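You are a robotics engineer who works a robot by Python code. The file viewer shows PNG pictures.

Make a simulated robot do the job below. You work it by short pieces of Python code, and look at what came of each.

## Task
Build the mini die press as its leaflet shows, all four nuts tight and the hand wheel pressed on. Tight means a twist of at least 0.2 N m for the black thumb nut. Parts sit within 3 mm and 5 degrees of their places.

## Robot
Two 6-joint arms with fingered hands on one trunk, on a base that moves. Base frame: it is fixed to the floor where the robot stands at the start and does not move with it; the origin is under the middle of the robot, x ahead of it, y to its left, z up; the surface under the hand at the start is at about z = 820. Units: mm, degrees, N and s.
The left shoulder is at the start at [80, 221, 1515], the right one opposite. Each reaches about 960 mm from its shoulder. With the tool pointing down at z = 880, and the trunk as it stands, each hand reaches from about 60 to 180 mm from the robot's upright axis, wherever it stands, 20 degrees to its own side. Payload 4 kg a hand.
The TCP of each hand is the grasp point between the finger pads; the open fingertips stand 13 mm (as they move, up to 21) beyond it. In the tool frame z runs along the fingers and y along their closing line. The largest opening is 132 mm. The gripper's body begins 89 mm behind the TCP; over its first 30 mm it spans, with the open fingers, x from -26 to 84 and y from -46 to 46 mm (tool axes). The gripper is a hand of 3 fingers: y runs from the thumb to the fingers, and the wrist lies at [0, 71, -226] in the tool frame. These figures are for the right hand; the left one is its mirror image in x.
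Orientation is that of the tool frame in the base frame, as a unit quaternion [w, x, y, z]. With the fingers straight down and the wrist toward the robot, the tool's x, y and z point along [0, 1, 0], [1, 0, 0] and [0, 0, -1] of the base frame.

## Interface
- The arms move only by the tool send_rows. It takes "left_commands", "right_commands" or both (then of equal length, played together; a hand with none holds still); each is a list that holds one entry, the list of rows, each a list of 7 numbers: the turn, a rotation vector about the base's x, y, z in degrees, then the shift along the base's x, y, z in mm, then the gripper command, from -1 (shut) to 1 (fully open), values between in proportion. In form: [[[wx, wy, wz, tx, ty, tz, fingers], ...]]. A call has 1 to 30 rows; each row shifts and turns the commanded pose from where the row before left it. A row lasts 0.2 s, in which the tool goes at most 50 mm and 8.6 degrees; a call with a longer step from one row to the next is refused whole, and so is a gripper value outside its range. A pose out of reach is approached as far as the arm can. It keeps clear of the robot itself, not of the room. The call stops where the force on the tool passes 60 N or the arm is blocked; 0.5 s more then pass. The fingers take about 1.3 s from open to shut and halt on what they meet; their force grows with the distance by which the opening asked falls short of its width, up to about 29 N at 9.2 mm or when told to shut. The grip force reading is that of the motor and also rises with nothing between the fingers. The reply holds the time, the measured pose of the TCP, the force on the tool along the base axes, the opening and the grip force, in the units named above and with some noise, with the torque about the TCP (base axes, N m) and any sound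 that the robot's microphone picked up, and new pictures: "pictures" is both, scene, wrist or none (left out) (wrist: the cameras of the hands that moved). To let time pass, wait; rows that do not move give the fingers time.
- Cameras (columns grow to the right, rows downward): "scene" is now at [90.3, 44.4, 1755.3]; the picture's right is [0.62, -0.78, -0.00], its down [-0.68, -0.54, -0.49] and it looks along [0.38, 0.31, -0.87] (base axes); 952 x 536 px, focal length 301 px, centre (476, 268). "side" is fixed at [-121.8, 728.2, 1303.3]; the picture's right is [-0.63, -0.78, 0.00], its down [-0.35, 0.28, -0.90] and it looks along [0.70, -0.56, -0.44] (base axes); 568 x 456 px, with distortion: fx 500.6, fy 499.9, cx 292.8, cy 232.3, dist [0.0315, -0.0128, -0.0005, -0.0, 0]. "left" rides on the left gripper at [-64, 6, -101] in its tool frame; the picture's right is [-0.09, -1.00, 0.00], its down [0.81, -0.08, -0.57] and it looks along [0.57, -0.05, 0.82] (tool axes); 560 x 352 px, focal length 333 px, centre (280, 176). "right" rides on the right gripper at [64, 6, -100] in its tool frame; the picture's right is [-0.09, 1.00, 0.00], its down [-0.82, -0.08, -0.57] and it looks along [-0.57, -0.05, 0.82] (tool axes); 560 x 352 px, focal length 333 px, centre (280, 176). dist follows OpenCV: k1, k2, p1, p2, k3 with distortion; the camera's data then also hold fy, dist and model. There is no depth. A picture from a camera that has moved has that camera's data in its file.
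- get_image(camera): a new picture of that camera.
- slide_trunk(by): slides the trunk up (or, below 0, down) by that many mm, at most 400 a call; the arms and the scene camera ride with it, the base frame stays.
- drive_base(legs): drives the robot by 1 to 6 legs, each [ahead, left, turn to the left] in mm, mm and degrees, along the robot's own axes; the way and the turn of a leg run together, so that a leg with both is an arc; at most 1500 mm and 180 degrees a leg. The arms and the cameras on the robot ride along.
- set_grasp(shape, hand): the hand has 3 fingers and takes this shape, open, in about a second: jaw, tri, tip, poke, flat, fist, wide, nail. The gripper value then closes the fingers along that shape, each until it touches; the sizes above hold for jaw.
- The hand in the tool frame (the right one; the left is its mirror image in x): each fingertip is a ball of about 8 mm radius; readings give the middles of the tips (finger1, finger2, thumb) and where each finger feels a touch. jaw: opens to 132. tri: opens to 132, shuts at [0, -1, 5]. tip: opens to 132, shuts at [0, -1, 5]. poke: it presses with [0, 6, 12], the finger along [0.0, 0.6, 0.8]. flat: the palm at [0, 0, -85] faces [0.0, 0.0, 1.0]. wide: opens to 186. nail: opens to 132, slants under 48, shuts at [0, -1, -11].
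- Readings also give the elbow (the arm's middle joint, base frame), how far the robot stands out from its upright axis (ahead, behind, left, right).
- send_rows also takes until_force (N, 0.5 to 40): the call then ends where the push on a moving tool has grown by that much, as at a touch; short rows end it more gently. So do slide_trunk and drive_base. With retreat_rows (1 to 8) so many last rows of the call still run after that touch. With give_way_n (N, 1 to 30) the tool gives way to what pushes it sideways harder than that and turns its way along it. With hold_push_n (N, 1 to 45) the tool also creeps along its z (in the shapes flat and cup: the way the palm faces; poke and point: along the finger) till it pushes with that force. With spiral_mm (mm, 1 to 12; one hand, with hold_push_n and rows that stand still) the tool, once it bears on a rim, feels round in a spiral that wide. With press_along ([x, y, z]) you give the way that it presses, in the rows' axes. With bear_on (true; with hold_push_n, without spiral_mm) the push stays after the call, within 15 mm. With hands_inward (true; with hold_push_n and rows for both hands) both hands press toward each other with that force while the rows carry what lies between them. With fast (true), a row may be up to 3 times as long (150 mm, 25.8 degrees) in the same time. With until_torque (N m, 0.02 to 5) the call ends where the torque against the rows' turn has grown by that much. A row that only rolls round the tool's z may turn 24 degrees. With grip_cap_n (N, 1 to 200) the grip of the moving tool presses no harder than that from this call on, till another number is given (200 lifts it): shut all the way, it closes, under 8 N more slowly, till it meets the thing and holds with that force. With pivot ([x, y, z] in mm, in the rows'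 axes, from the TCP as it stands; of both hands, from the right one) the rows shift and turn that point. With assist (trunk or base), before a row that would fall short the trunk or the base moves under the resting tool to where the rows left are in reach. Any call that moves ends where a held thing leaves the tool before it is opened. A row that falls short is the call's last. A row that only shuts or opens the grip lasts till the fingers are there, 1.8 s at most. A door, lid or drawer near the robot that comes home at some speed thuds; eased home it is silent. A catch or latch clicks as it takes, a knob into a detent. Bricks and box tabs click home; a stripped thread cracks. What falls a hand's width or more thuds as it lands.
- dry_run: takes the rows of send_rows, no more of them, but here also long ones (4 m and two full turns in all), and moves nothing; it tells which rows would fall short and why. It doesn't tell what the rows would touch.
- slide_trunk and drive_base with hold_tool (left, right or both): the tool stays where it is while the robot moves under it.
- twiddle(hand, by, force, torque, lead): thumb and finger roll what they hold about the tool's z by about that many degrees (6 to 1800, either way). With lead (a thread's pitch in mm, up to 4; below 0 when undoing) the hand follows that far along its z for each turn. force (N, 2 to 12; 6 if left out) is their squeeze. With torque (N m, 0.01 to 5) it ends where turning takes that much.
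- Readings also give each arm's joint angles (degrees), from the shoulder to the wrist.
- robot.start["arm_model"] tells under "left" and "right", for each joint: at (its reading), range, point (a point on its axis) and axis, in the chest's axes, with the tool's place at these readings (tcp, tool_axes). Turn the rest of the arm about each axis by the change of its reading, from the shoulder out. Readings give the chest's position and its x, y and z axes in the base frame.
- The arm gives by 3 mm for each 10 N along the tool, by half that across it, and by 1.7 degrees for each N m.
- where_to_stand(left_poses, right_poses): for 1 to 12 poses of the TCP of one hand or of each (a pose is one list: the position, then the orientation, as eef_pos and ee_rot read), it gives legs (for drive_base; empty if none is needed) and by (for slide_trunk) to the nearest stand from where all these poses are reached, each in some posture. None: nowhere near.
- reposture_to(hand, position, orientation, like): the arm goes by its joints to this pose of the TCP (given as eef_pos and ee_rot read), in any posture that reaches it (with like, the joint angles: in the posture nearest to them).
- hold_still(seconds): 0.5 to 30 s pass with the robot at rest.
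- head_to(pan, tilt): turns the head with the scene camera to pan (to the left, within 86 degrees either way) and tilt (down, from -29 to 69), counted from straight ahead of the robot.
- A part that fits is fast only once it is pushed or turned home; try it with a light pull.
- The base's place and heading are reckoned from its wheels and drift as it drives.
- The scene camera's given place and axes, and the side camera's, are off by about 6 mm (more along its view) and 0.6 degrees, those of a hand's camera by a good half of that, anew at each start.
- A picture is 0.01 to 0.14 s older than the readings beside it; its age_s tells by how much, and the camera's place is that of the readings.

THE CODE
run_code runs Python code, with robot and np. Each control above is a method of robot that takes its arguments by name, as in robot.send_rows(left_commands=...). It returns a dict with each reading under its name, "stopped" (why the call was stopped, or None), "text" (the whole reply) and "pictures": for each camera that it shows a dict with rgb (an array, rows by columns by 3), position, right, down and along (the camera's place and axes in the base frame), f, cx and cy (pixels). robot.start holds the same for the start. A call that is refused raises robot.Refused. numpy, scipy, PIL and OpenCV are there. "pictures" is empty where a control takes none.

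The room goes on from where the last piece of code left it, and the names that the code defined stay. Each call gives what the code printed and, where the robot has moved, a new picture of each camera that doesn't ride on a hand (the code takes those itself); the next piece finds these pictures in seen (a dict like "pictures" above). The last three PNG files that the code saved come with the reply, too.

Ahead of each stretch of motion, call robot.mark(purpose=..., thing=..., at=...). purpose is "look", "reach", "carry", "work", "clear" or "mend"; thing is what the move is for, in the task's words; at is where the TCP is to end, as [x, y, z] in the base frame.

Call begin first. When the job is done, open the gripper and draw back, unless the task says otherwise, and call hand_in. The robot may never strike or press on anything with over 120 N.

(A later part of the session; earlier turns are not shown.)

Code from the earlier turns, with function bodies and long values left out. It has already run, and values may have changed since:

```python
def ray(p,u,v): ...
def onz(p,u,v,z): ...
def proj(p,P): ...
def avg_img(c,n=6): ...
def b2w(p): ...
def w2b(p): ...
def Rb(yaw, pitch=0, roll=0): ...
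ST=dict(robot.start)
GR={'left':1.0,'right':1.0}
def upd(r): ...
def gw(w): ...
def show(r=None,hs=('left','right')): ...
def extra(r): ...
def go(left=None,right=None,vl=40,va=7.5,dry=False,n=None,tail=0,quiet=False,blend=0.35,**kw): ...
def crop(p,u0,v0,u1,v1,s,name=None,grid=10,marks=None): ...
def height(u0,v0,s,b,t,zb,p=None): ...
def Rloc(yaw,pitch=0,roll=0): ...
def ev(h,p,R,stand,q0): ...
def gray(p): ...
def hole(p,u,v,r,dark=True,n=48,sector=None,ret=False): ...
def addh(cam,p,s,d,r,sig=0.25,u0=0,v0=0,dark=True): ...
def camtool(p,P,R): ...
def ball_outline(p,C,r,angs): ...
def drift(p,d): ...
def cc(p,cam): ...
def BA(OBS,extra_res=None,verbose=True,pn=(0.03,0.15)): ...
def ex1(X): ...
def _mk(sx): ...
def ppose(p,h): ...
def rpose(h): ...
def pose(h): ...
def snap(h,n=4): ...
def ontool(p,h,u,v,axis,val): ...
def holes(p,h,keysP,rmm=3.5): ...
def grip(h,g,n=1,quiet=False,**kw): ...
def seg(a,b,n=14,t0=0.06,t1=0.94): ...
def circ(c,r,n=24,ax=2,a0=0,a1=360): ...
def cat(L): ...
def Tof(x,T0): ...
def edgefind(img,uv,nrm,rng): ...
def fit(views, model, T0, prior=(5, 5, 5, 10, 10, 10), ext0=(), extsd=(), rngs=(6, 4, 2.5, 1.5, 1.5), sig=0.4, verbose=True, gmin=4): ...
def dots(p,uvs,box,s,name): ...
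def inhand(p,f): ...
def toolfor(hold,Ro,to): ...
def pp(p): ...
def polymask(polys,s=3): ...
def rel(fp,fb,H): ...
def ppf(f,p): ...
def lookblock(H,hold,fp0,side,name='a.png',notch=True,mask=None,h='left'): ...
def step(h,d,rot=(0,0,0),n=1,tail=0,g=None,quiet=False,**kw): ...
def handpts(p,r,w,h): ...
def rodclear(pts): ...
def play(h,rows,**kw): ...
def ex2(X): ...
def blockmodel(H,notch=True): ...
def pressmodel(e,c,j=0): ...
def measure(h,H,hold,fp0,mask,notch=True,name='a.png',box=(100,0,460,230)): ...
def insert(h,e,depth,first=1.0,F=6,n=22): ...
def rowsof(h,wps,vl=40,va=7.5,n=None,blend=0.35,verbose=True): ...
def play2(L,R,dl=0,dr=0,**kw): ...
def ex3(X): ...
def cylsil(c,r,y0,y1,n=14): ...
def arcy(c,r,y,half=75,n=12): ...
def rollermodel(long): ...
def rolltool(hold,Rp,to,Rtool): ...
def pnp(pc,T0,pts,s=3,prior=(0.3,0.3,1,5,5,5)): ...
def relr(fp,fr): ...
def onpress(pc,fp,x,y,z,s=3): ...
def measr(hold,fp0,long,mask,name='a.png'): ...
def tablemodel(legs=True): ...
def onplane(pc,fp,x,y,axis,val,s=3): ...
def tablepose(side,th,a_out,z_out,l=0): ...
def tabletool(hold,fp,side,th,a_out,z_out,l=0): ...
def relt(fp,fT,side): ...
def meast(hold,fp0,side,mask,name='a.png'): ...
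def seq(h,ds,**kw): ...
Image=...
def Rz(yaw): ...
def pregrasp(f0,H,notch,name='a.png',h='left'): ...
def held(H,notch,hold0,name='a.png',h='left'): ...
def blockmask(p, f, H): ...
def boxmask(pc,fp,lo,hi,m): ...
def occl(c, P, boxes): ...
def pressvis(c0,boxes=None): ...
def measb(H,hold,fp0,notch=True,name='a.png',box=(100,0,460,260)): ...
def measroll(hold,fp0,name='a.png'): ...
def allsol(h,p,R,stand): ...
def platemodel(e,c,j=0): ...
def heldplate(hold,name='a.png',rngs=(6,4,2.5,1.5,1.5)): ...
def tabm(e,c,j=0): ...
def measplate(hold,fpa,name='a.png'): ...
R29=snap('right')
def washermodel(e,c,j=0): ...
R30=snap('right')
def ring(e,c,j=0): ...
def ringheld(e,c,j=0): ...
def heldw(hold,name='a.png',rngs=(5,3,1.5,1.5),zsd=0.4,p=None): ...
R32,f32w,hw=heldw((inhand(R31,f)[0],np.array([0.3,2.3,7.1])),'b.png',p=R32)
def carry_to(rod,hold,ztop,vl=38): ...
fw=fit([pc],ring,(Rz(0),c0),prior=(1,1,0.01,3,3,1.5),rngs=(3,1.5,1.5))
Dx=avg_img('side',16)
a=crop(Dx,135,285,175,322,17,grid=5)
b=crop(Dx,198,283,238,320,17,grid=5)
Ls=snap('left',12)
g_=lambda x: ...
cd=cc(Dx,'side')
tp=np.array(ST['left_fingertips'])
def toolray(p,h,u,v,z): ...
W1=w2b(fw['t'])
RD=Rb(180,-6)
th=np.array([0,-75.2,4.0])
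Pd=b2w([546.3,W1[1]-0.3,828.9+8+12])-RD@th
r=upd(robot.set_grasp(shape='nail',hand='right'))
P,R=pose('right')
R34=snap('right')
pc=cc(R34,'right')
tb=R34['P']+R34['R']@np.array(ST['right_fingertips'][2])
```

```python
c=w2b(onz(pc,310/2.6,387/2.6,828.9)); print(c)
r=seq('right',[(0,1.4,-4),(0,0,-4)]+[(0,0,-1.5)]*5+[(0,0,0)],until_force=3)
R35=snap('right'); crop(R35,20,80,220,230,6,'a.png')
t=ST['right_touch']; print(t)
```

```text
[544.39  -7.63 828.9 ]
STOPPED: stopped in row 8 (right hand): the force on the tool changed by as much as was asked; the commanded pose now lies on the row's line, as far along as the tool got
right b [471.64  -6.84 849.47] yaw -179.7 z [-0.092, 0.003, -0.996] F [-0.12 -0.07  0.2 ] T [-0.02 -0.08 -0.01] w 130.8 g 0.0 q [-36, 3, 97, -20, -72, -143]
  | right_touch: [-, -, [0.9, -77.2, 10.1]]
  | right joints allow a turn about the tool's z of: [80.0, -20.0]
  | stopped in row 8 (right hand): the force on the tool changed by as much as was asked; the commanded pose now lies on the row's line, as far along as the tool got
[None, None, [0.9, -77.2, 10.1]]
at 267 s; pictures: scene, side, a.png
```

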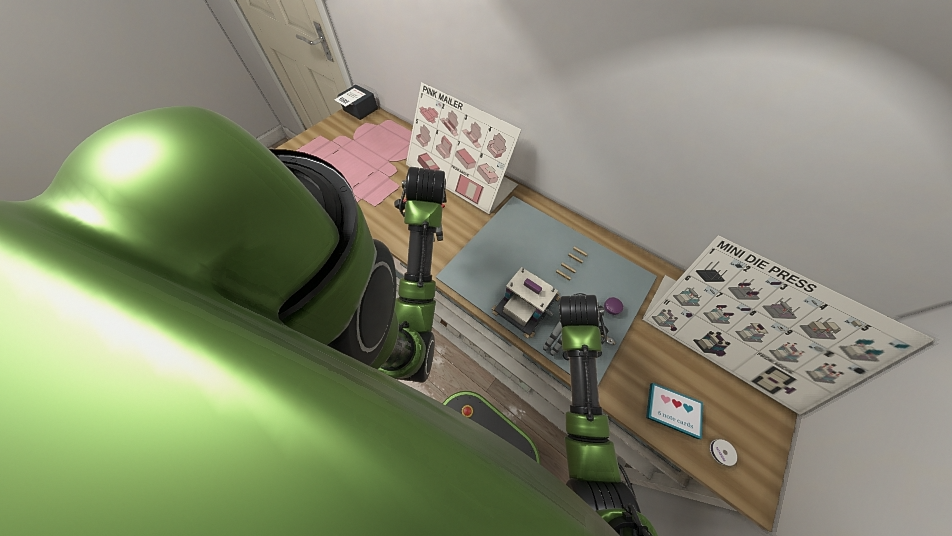

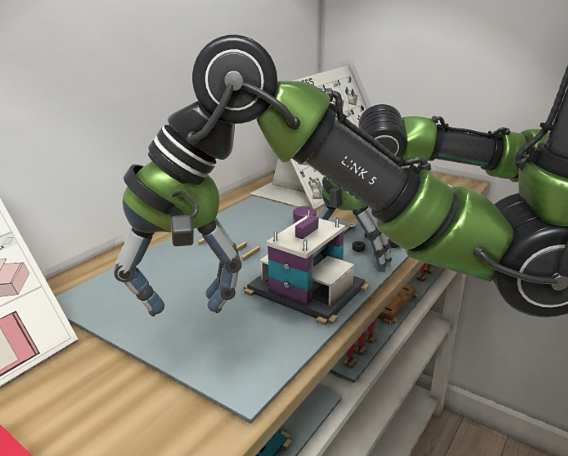

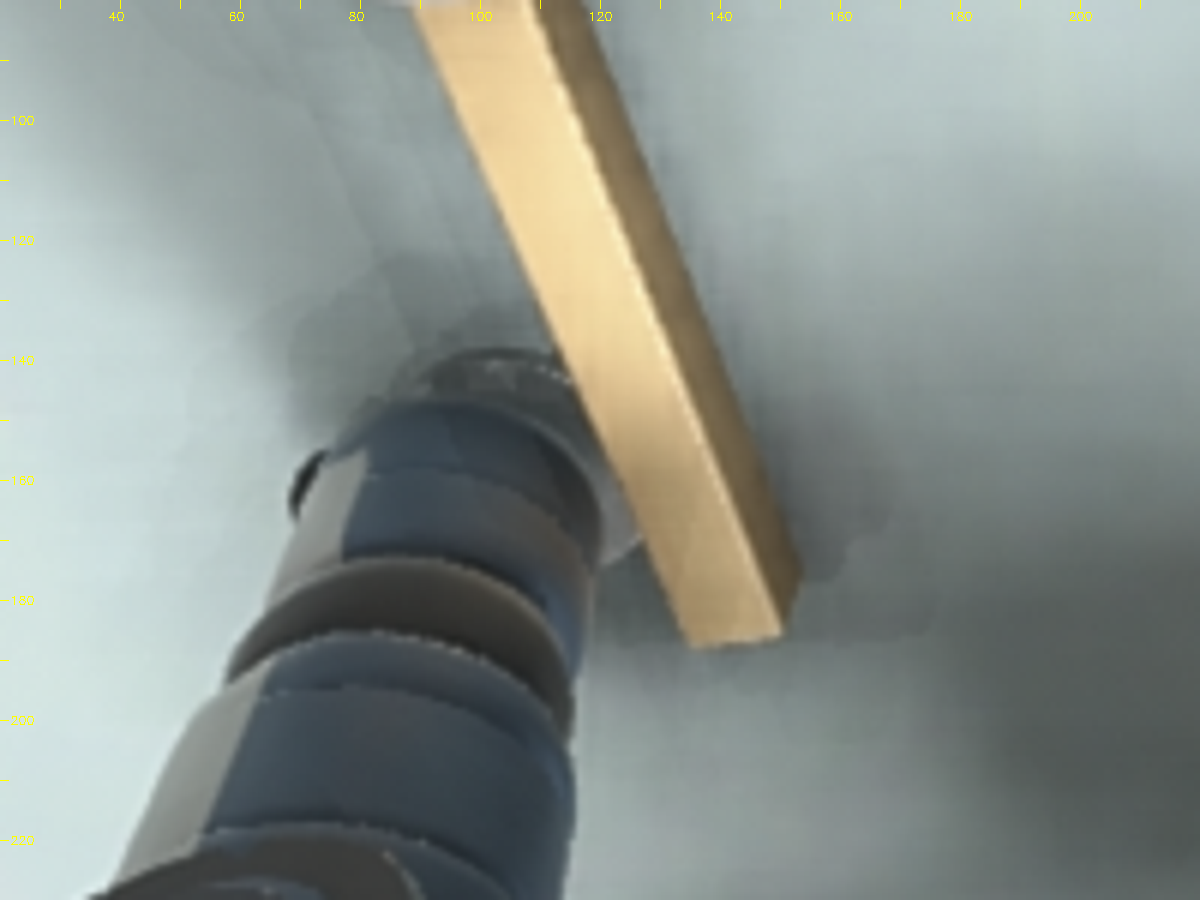

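```python
r=seq('right',[(0,0,0),(3,0,0),(6,0,0),(7,0,0),(7,0,0),(7,0,0),(6,0,0),(3,0,0)],hold_push_n=3)
R36=snap('right'); crop(R36,0,60,260,260,5,'a.png')
```

```text
right b [510.48  -7.03 845.71] yaw -179.8 z [-0.084, 0.004, -0.996] F [-1.24  0.05  4.1 ] T [-0.01 -0.23  0.  ] w 131.8 g 0.0 q [-33, 8, 91, -19, -69, -146]
  | right_touch: [-, -, [0.1, -77.6, 10.6]]
  | right joints allow a turn about the tool's z of: [80.0, -20.0]
at 269 s; pictures: scene, side, a.png
```

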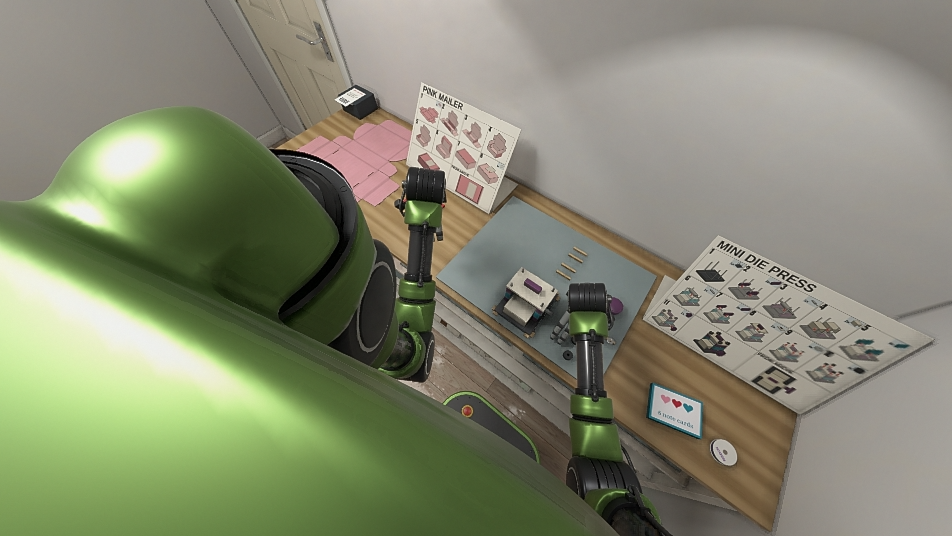

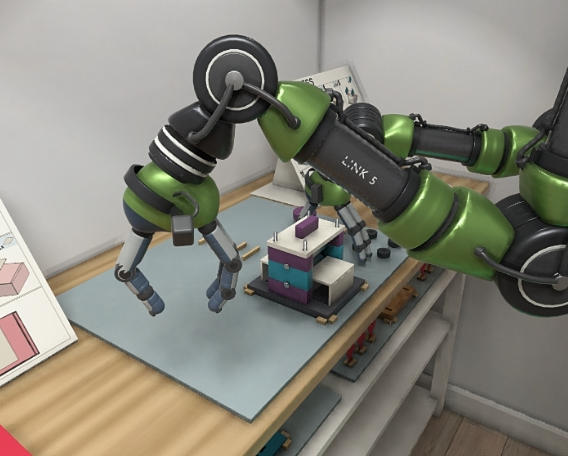

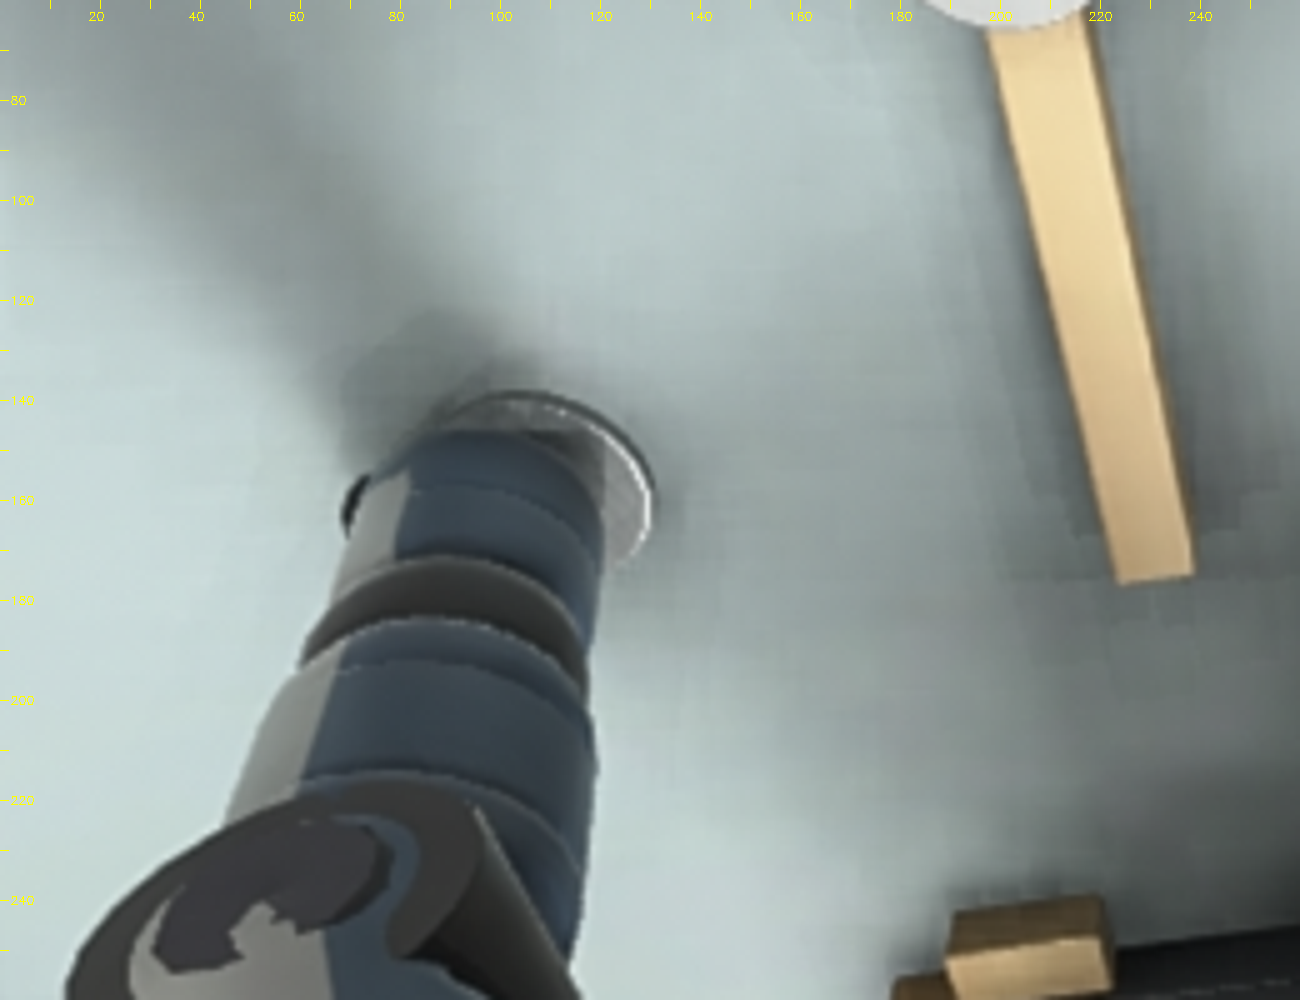

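```python
robot.mark(purpose='mend',thing='fallen washer: pick it up with the nails',at=b2w([583,-7,826]).tolist())
P,R=pose('right')
go(right=[(P+[0,0,22],R,1.0),(b2w([560,-7.5,870]),Rb(180,-2),gw(70)),(b2w([583,-7.5,866]),Rb(180),gw(28))],vl=20,tail=4)
R37=snap('right'); pc=cc(R37,'right'); print(ST['right_fingertips'])
crop(R37,0,0,560,352,2.6,'a.png')
Dx=snap('side',8); crop(Dx,270,170,370,250,12,'b.png')
```

```text
right b [583.05  -5.91 866.21] yaw 180.0 z [-0.01, -0.001, -1.0] F [1.14 0.71 0.2 ] T [0.   0.01 0.02] w 29.3 g 0.0 q [-30, 15, 84, -20, -64, -148]
  | right joints allow a turn about the tool's z of: [100.0, -20.0]
[[11.6, 23.3, -10.9], [-12.3, 21.3, -11.2], [0.2, -23.0, -11.7]]
at 272 s; pictures: scene, side, a.png, b.png
```

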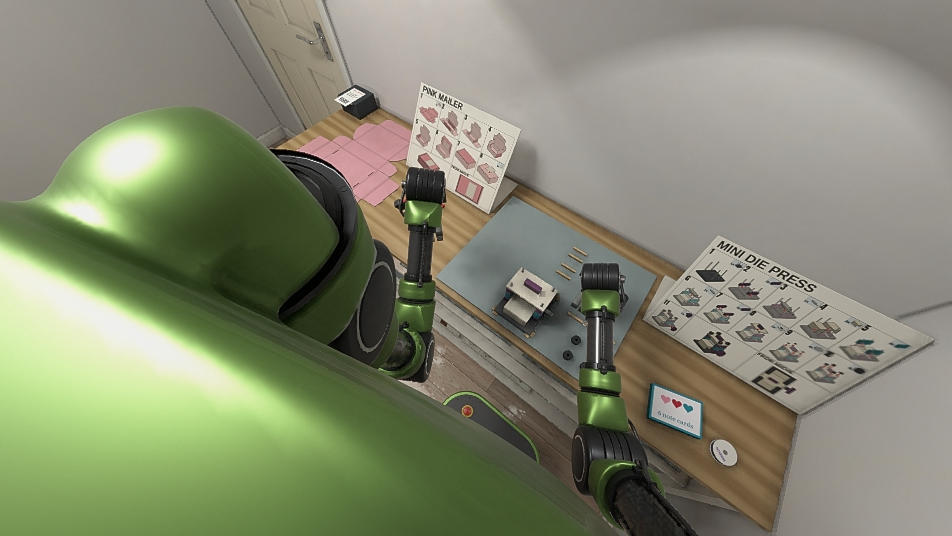

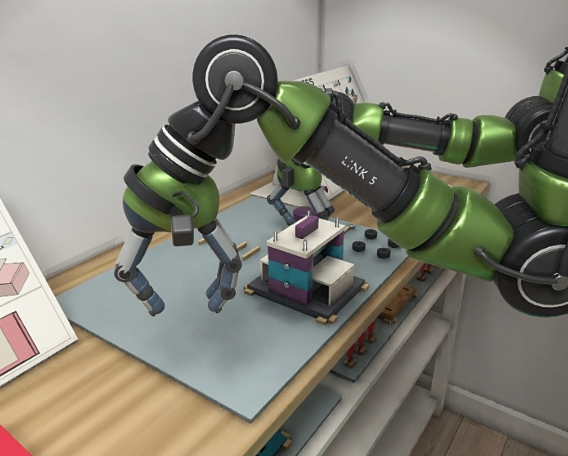

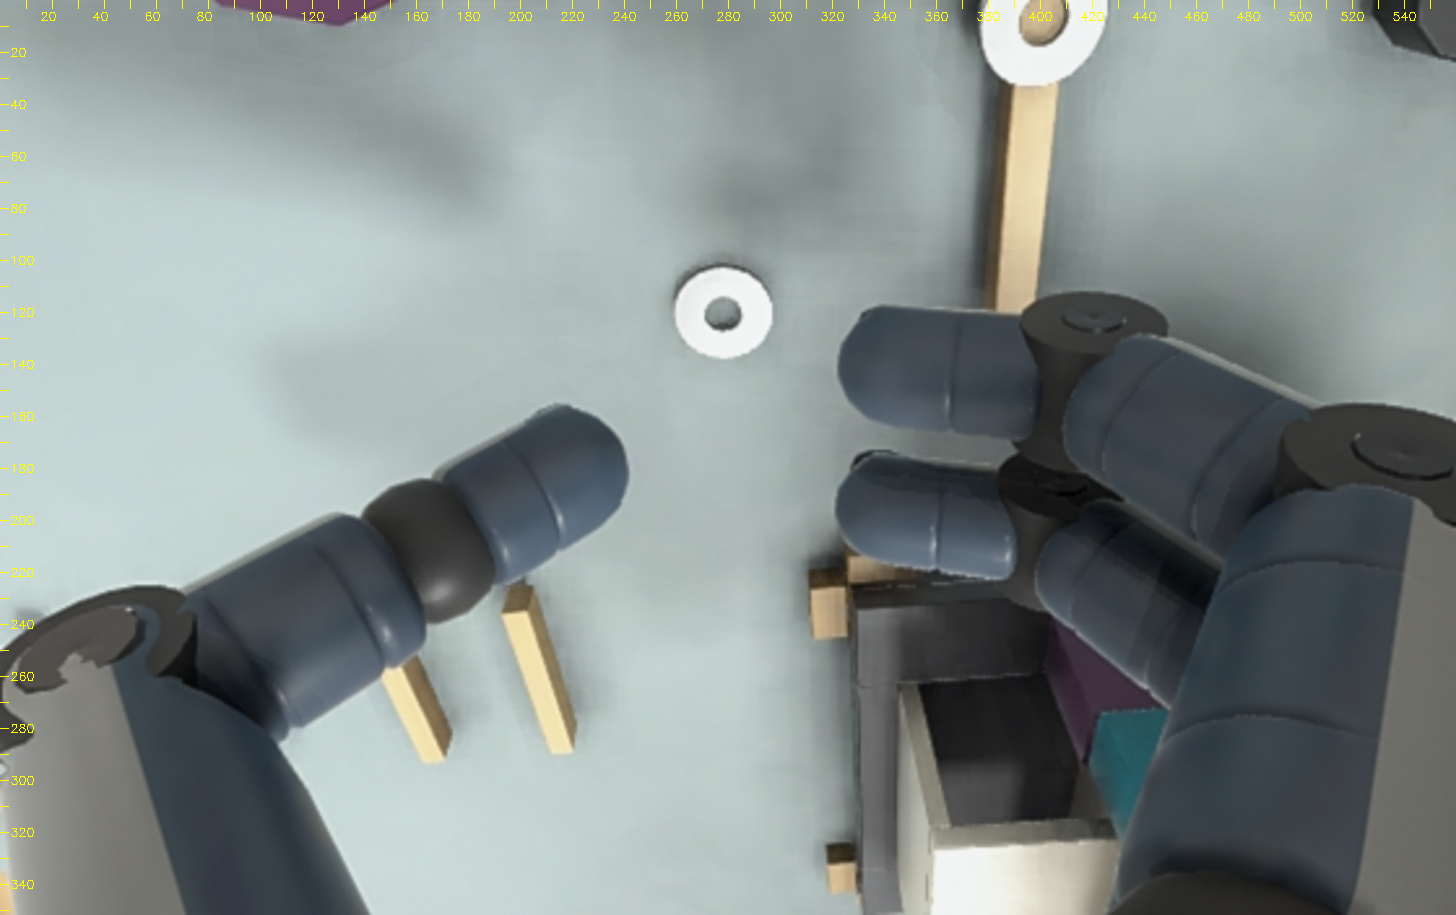

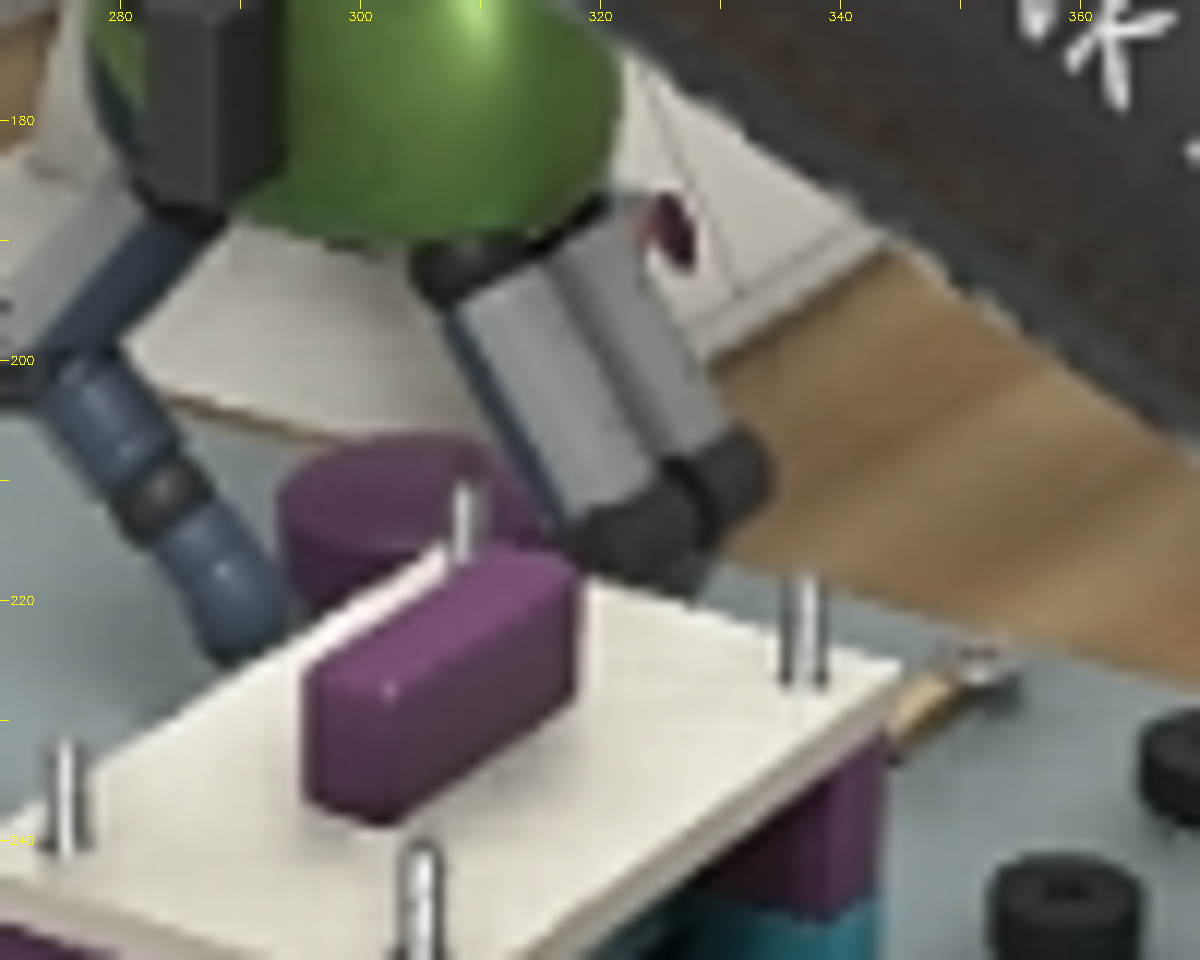

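```python
def toolrayx(p,h,u,v,x):
    o,d=ray(cc(p,h),u,v); o=p['R'].T@(o-p['P']); d=p['R'].T@d; return o+d*(x-o[0])/d[0]
for x in (20,21,22): print(x,'DIP',toolrayx(R37,'right',1093/2.6,319/2.6,x),'PIP',toolrayx(R37,'right',1400/2.6,446/2.6,x+1),'tipshape DIP',toolrayx(R30,'right',1000/2.6,297/2.6,x))
print('thumb joint',toolrayx(R37,'right',428/2.6,550/2.6,0),'ball',toolrayx(R37,'right',565/2.6,470/2.6,0),'f1 ball',toolrayx(R37,'right',900/2.6,368/2.6,12))
print('nail corners',toolray(R37,'right',558/2.6,404/2.6,-1),toolray(R37,'right',864/2.6,308/2.6,-1),toolray(R37,'right',856/2.6,456/2.6,-1))
fw=fit([pc],ring,(Rz(0),onz(pc,723/2.6,313/2.6,829)),prior=(0.3,0.3,0.01,3,3,1),rngs=(3,1.5,1.5)); print(w2b(fw['t']),inhand(R37,fw)[1])
crop(R37,190,100,400,240,7,'a.png')
```

```text
20 DIP [ 20.    43.03 -17.7 ] PIP [ 21.    58.61 -47.12] tipshape DIP [20.   34.47 -9.95]
21 DIP [ 21.    42.26 -19.59] PIP [ 22.    57.49 -48.42] tipshape DIP [ 21.    33.87 -12.01]
22 DIP [ 22.    41.48 -21.48] PIP [ 23.    56.37 -49.72] tipshape DIP [ 22.    33.28 -14.06]
thumb joint [  0.   -38.66 -26.05] ball [  0.   -23.63 -10.93] f1 ball [ 12.    22.22 -11.33]
nail corners [  4.79 -25.25  -1.  ] [15.77 18.98 -1.  ] [-8.54 17.6  -1.  ]
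fit n 50 med 0.16 inl 0.96 x [-0.02  0.05  0.   -0.07  0.32  0.69] sd [0.3  0.31 0.01 0.07 0.3  0.65]
[584.74  -4.28 829.69] [-1.65 -2.06 36.5 ]
at 272 s; pictures: a.png
```

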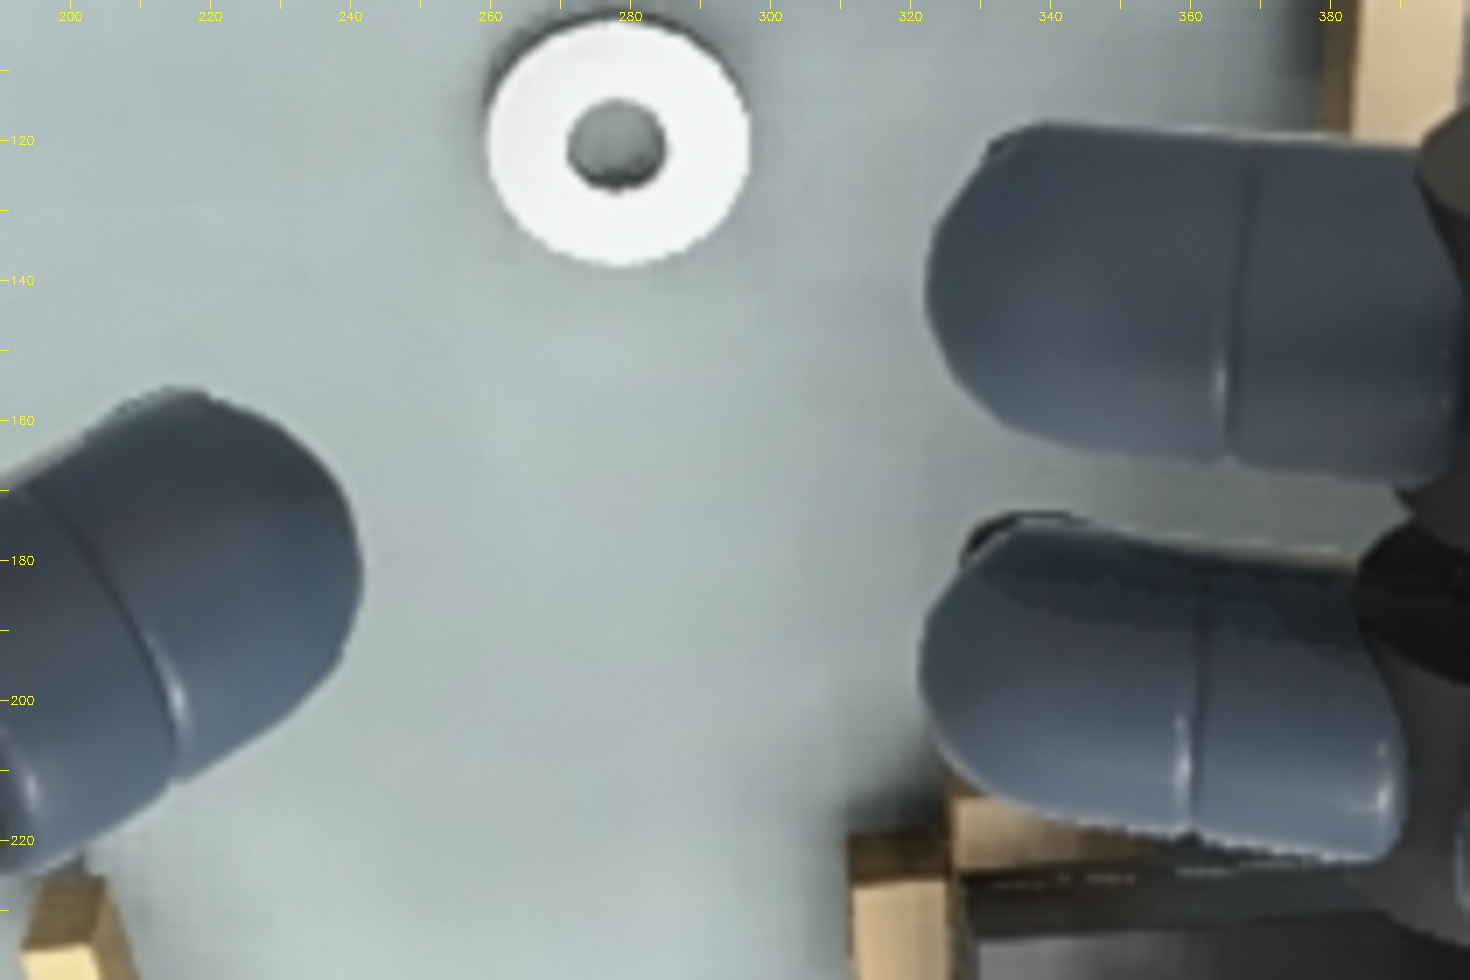

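```python
d=w2b(fw['t']-R37['P']); print(d)
seq('right',[(d[0]*0.4,d[1]*0.35,-10),(d[0]*0.4,d[1]*0.35,-11),(0,0,-8),(0,0,-4),(0,0,0)])
R38=snap('right'); pc=cc(R38,'right')
fw2=fit([pc],ring,(Rz(0),fw['t']),prior=(0.3,0.3,0.01,3,3,1),rngs=(6,3,1.5,1.5)); print(w2b(fw2['t']),inhand(R38,fw2)[1]); dots(R38,fw2['uv'],(190,100,400,240),7,'a.png')
```

```text
[  1.69   1.63 -36.52]
right b [585.38  -6.64 832.41] yaw 180.0 z [-0.01, -0.002, -1.0] F [ 1.02  0.64 -0.8 ] T [ 0.02 -0.01 -0.01] w 27.2 g 0.0 q [-30, 16, 78, -21, -59, -146]
  | right joints allow a turn about the tool's z of: [320.0, -20.0]
fit n 50 med 0.21 inl 1.0 x [-0.21  0.07 -0.   -0.21 -0.58 -1.92] sd [0.58 0.31 0.01 0.06 0.36 0.59]
[584.53  -4.87 827.77] [-1.79  0.8   4.65]
at 274 s; pictures: scene, side, a.png
```

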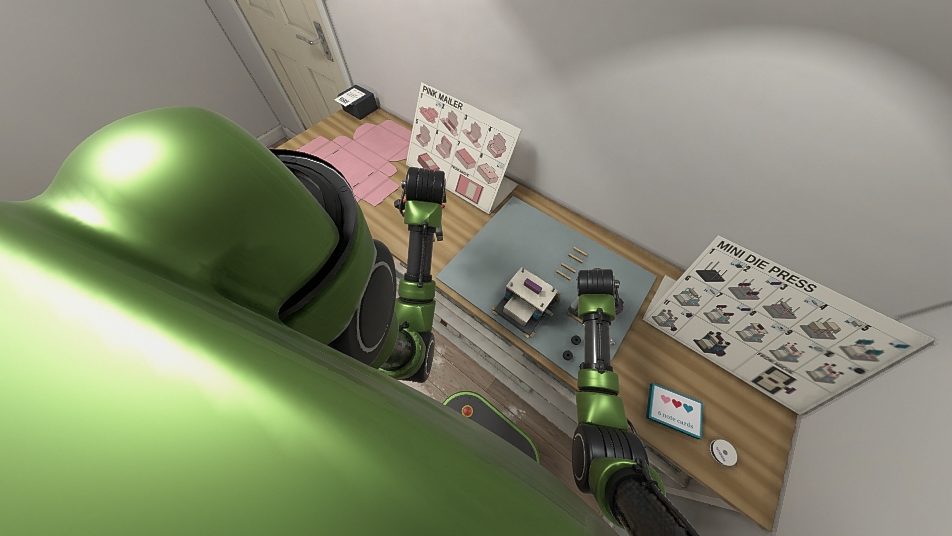

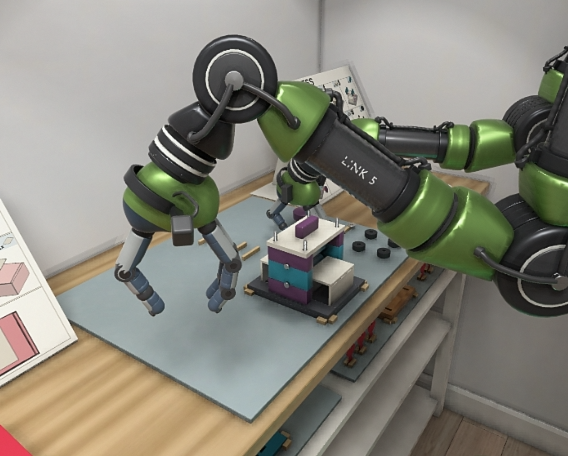

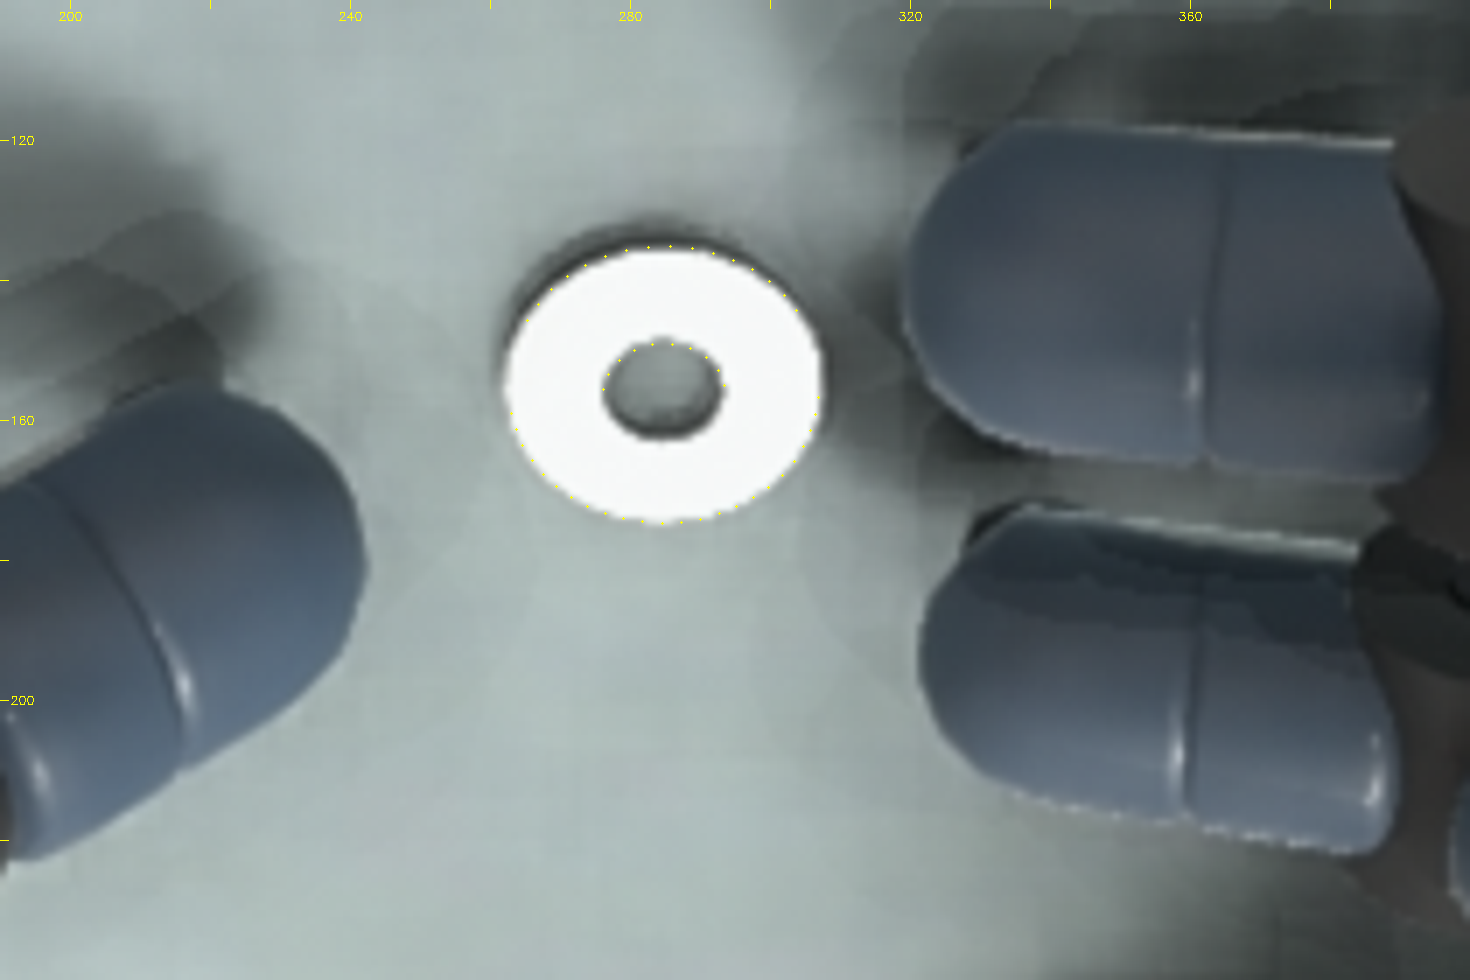

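```python
WM=(8.85,3.45)
def ringtop(e,c,j=0):
    ro,ri=e if len(e) else WM
    return cat([circ([0,0,0],ro,40),circ([0,0,0],ri,18)])
for p_,t0 in((R37,fw['t']),(R38,fw['t'])):
    pc=cc(p_,'right')
    f=fit([pc],ringtop,(Rz(0),t0),prior=(0.3,0.3,0.01,3,3,3),rngs=(6,3,1.5,1.5)); print(w2b(f['t']),inhand(p_,f)[1])
    f2=fit([pc],ringtop,(Rz(0),b2w([*w2b(f['t'])[:2],829.1])),prior=(0.1,0.1,0.01,3,3,0.01),ext0=WM,extsd=(1,1),rngs=(3,1.5,1.5)); print(w2b(f2['t']),inhand(p_,f2)[1])
dots(R38,f['uv'],(190,100,400,240),7,'a.png')
```

```text
fit n 58 med 0.14 inl 1.0 x [ 0.06  0.03  0.   -0.09 -0.97  1.36] sd [0.31 0.3  0.01 0.06 0.3  0.64]
[584.65  -5.25 831.05] [-0.68 -1.95 35.14]
fit n 58 med 0.14 inl 1.0 x [0.   0.   0.   0.1  0.92 0.   8.99 3.4 ] sd [0.1  0.1  0.01 0.05 0.05 0.01 0.04 0.06]
[584.75  -4.33 829.1 ] [-1.61 -2.07 37.09]
fit n 58 med 0.14 inl 1.0 x [ 0.03  0.08 -0.   -0.3  -2.04 -0.18] sd [0.29 0.32 0.01 0.04 0.25 0.42]
[584.45  -6.32 829.51] [-0.33  0.9   2.91]
fit n 58 med 0.08 inl 1.0 x [0.   0.01 0.   0.01 0.26 0.   8.9  3.33] sd [0.1  0.1  0.01 0.04 0.04 0.01 0.03 0.05]
[584.46  -6.06 829.1 ] [-0.59  0.88  3.32]
at 274 s; pictures: a.png
```

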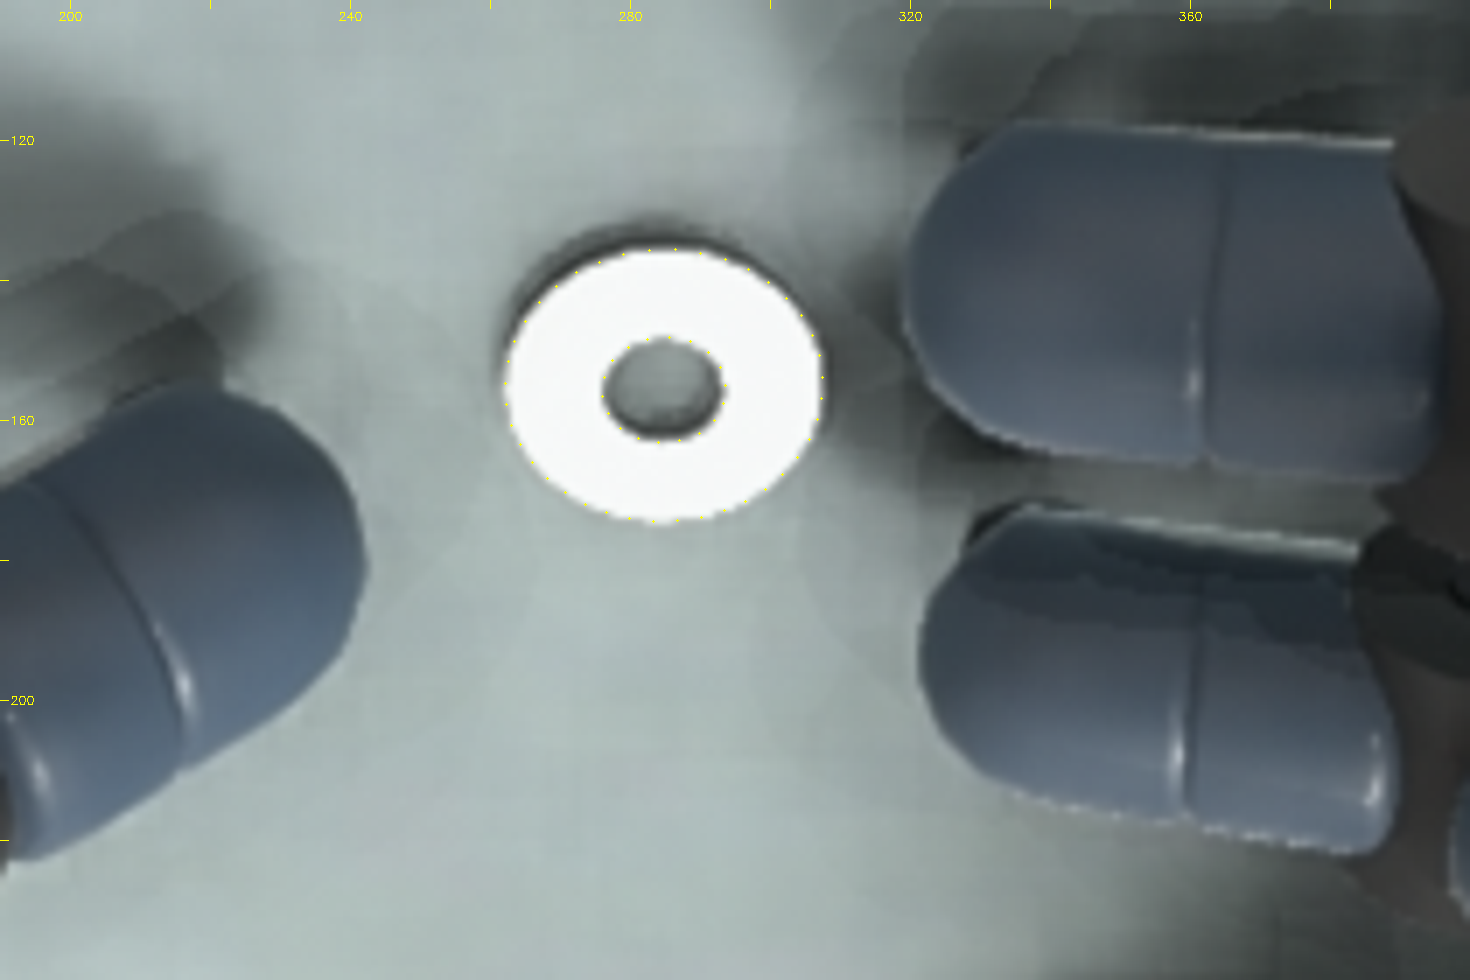

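```python
WM=(8.92,3.36)
r=seq('right',[(0,0.4,-1.5)]+[(0,0,-1.5)]*5,until_force=3)
R39=snap('right'); pc=cc(R39,'right')
fw2=fit([pc],ringtop,(Rz(0),f2['t']),prior=(0.3,0.3,0.01,3,3,2),rngs=(6,3,1.5,1.5)); print(w2b(fw2['t']),inhand(R39,fw2)[1]); dots(R39,fw2['uv'],(190,100,400,240),7,'a.png'); print(ST['right_fingertips'])
```

```text
STOPPED: stopped in row 6 (right hand): the force on the tool changed by as much as was asked; the commanded pose now lies on the row's line, as far along as the tool got
right b [585.33  -7.67 828.14] yaw -179.9 z [-0.009, -0.0, -1.0] F [-0.11  0.34 -0.5 ] T [-0.   -0.01 -0.01] w 28.3 g 0.0 q [-30, 16, 77, -21, -58, -145]
  | right joints allow a turn about the tool's z of: [180.0, -20.0]
  | stopped in row 6 (right hand): the force on the tool changed by as much as was asked; the commanded pose now lies on the row's line, as far along as the tool got
fit n 58 med 0.13 inl 1.0 x [ 0.08  0.1  -0.   -0.08 -1.76  1.16] sd [0.31 0.33 0.01 0.04 0.27 0.42]
[584.38  -7.81 830.26] [ 0.14  0.97 -2.11]
[[13.4, 21.3, -11.2], [-11.7, 21.8, -10.3], [0.2, -23.0, -11.7]]
at 275 s; pictures: scene, side, a.png
```

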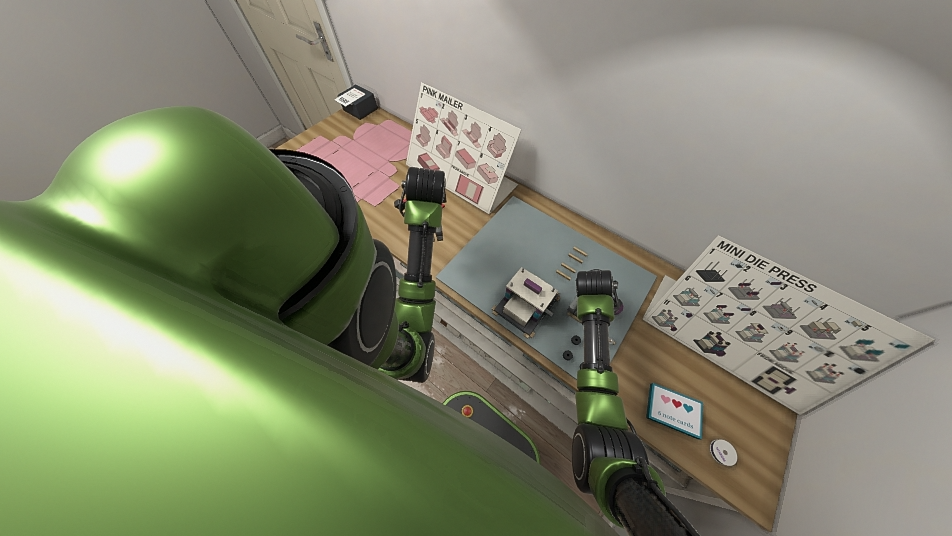

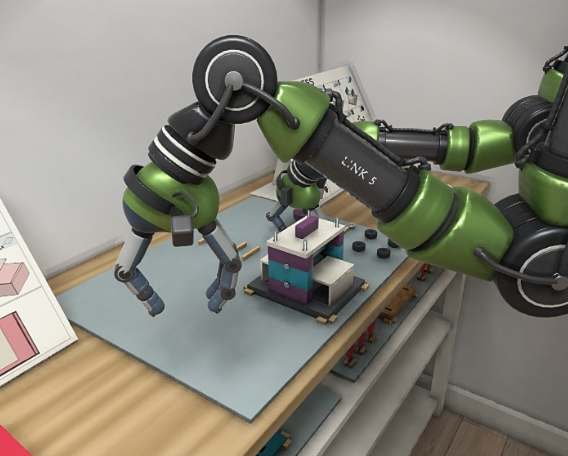

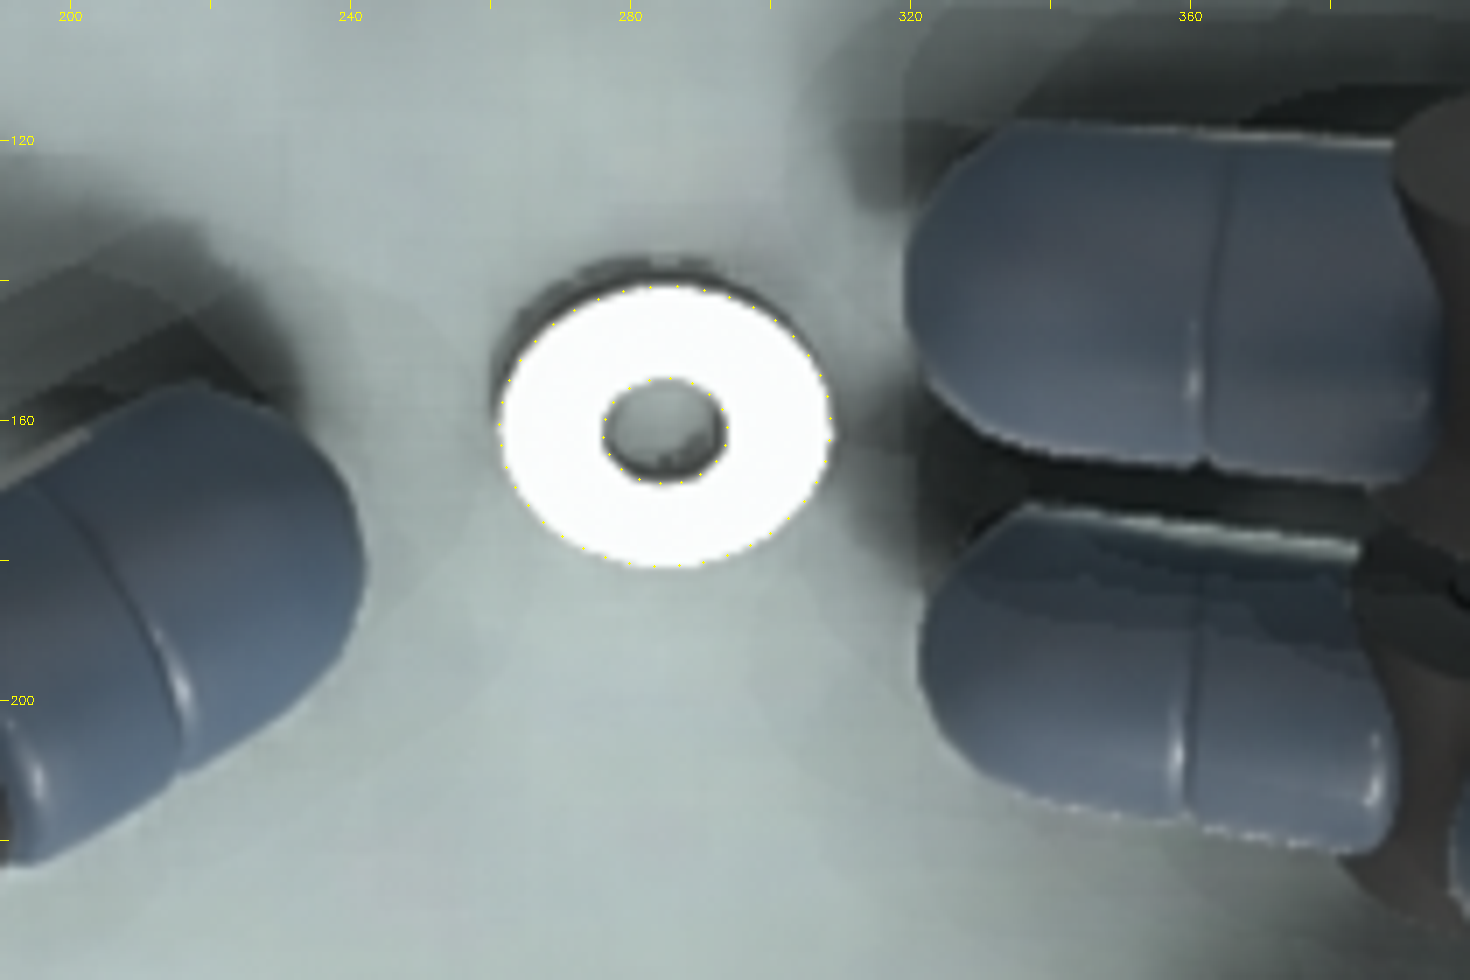

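```python
g=GR['right']
r=play('right',[[0,0,0,0,0,0,g]]*3+[[0,0,0,0,0,0,-1]]*2,grip_cap_n=5,hold_push_n=3); show(r,['right']); extra(r); print(ST['right_fingertips'])
R40=snap('right'); crop(R40,190,100,400,240,7,'a.png')
```

```text
right b [584.82  -7.24 826.9 ] yaw -180.0 z [-0.011, -0.002, -1.0] F [-0.14 -0.48  2.2 ] T [0.   0.   0.03] w 4.4 g 5.0 q [-30, 16, 77, -21, -58, -145]
  | right_touch: [[7.1, 3.4, -3.5], [-6.7, 4.3, -2.7], [-0.3, -9.3, -2.8]]
  | right joints allow a turn about the tool's z of: [320.0, -20.0]
[[12.4, 8.4, -11.3], [-11.8, 9.1, -11.5], [-0.6, -12.4, -12.1]]
at 278 s; pictures: scene, side, a.png
```

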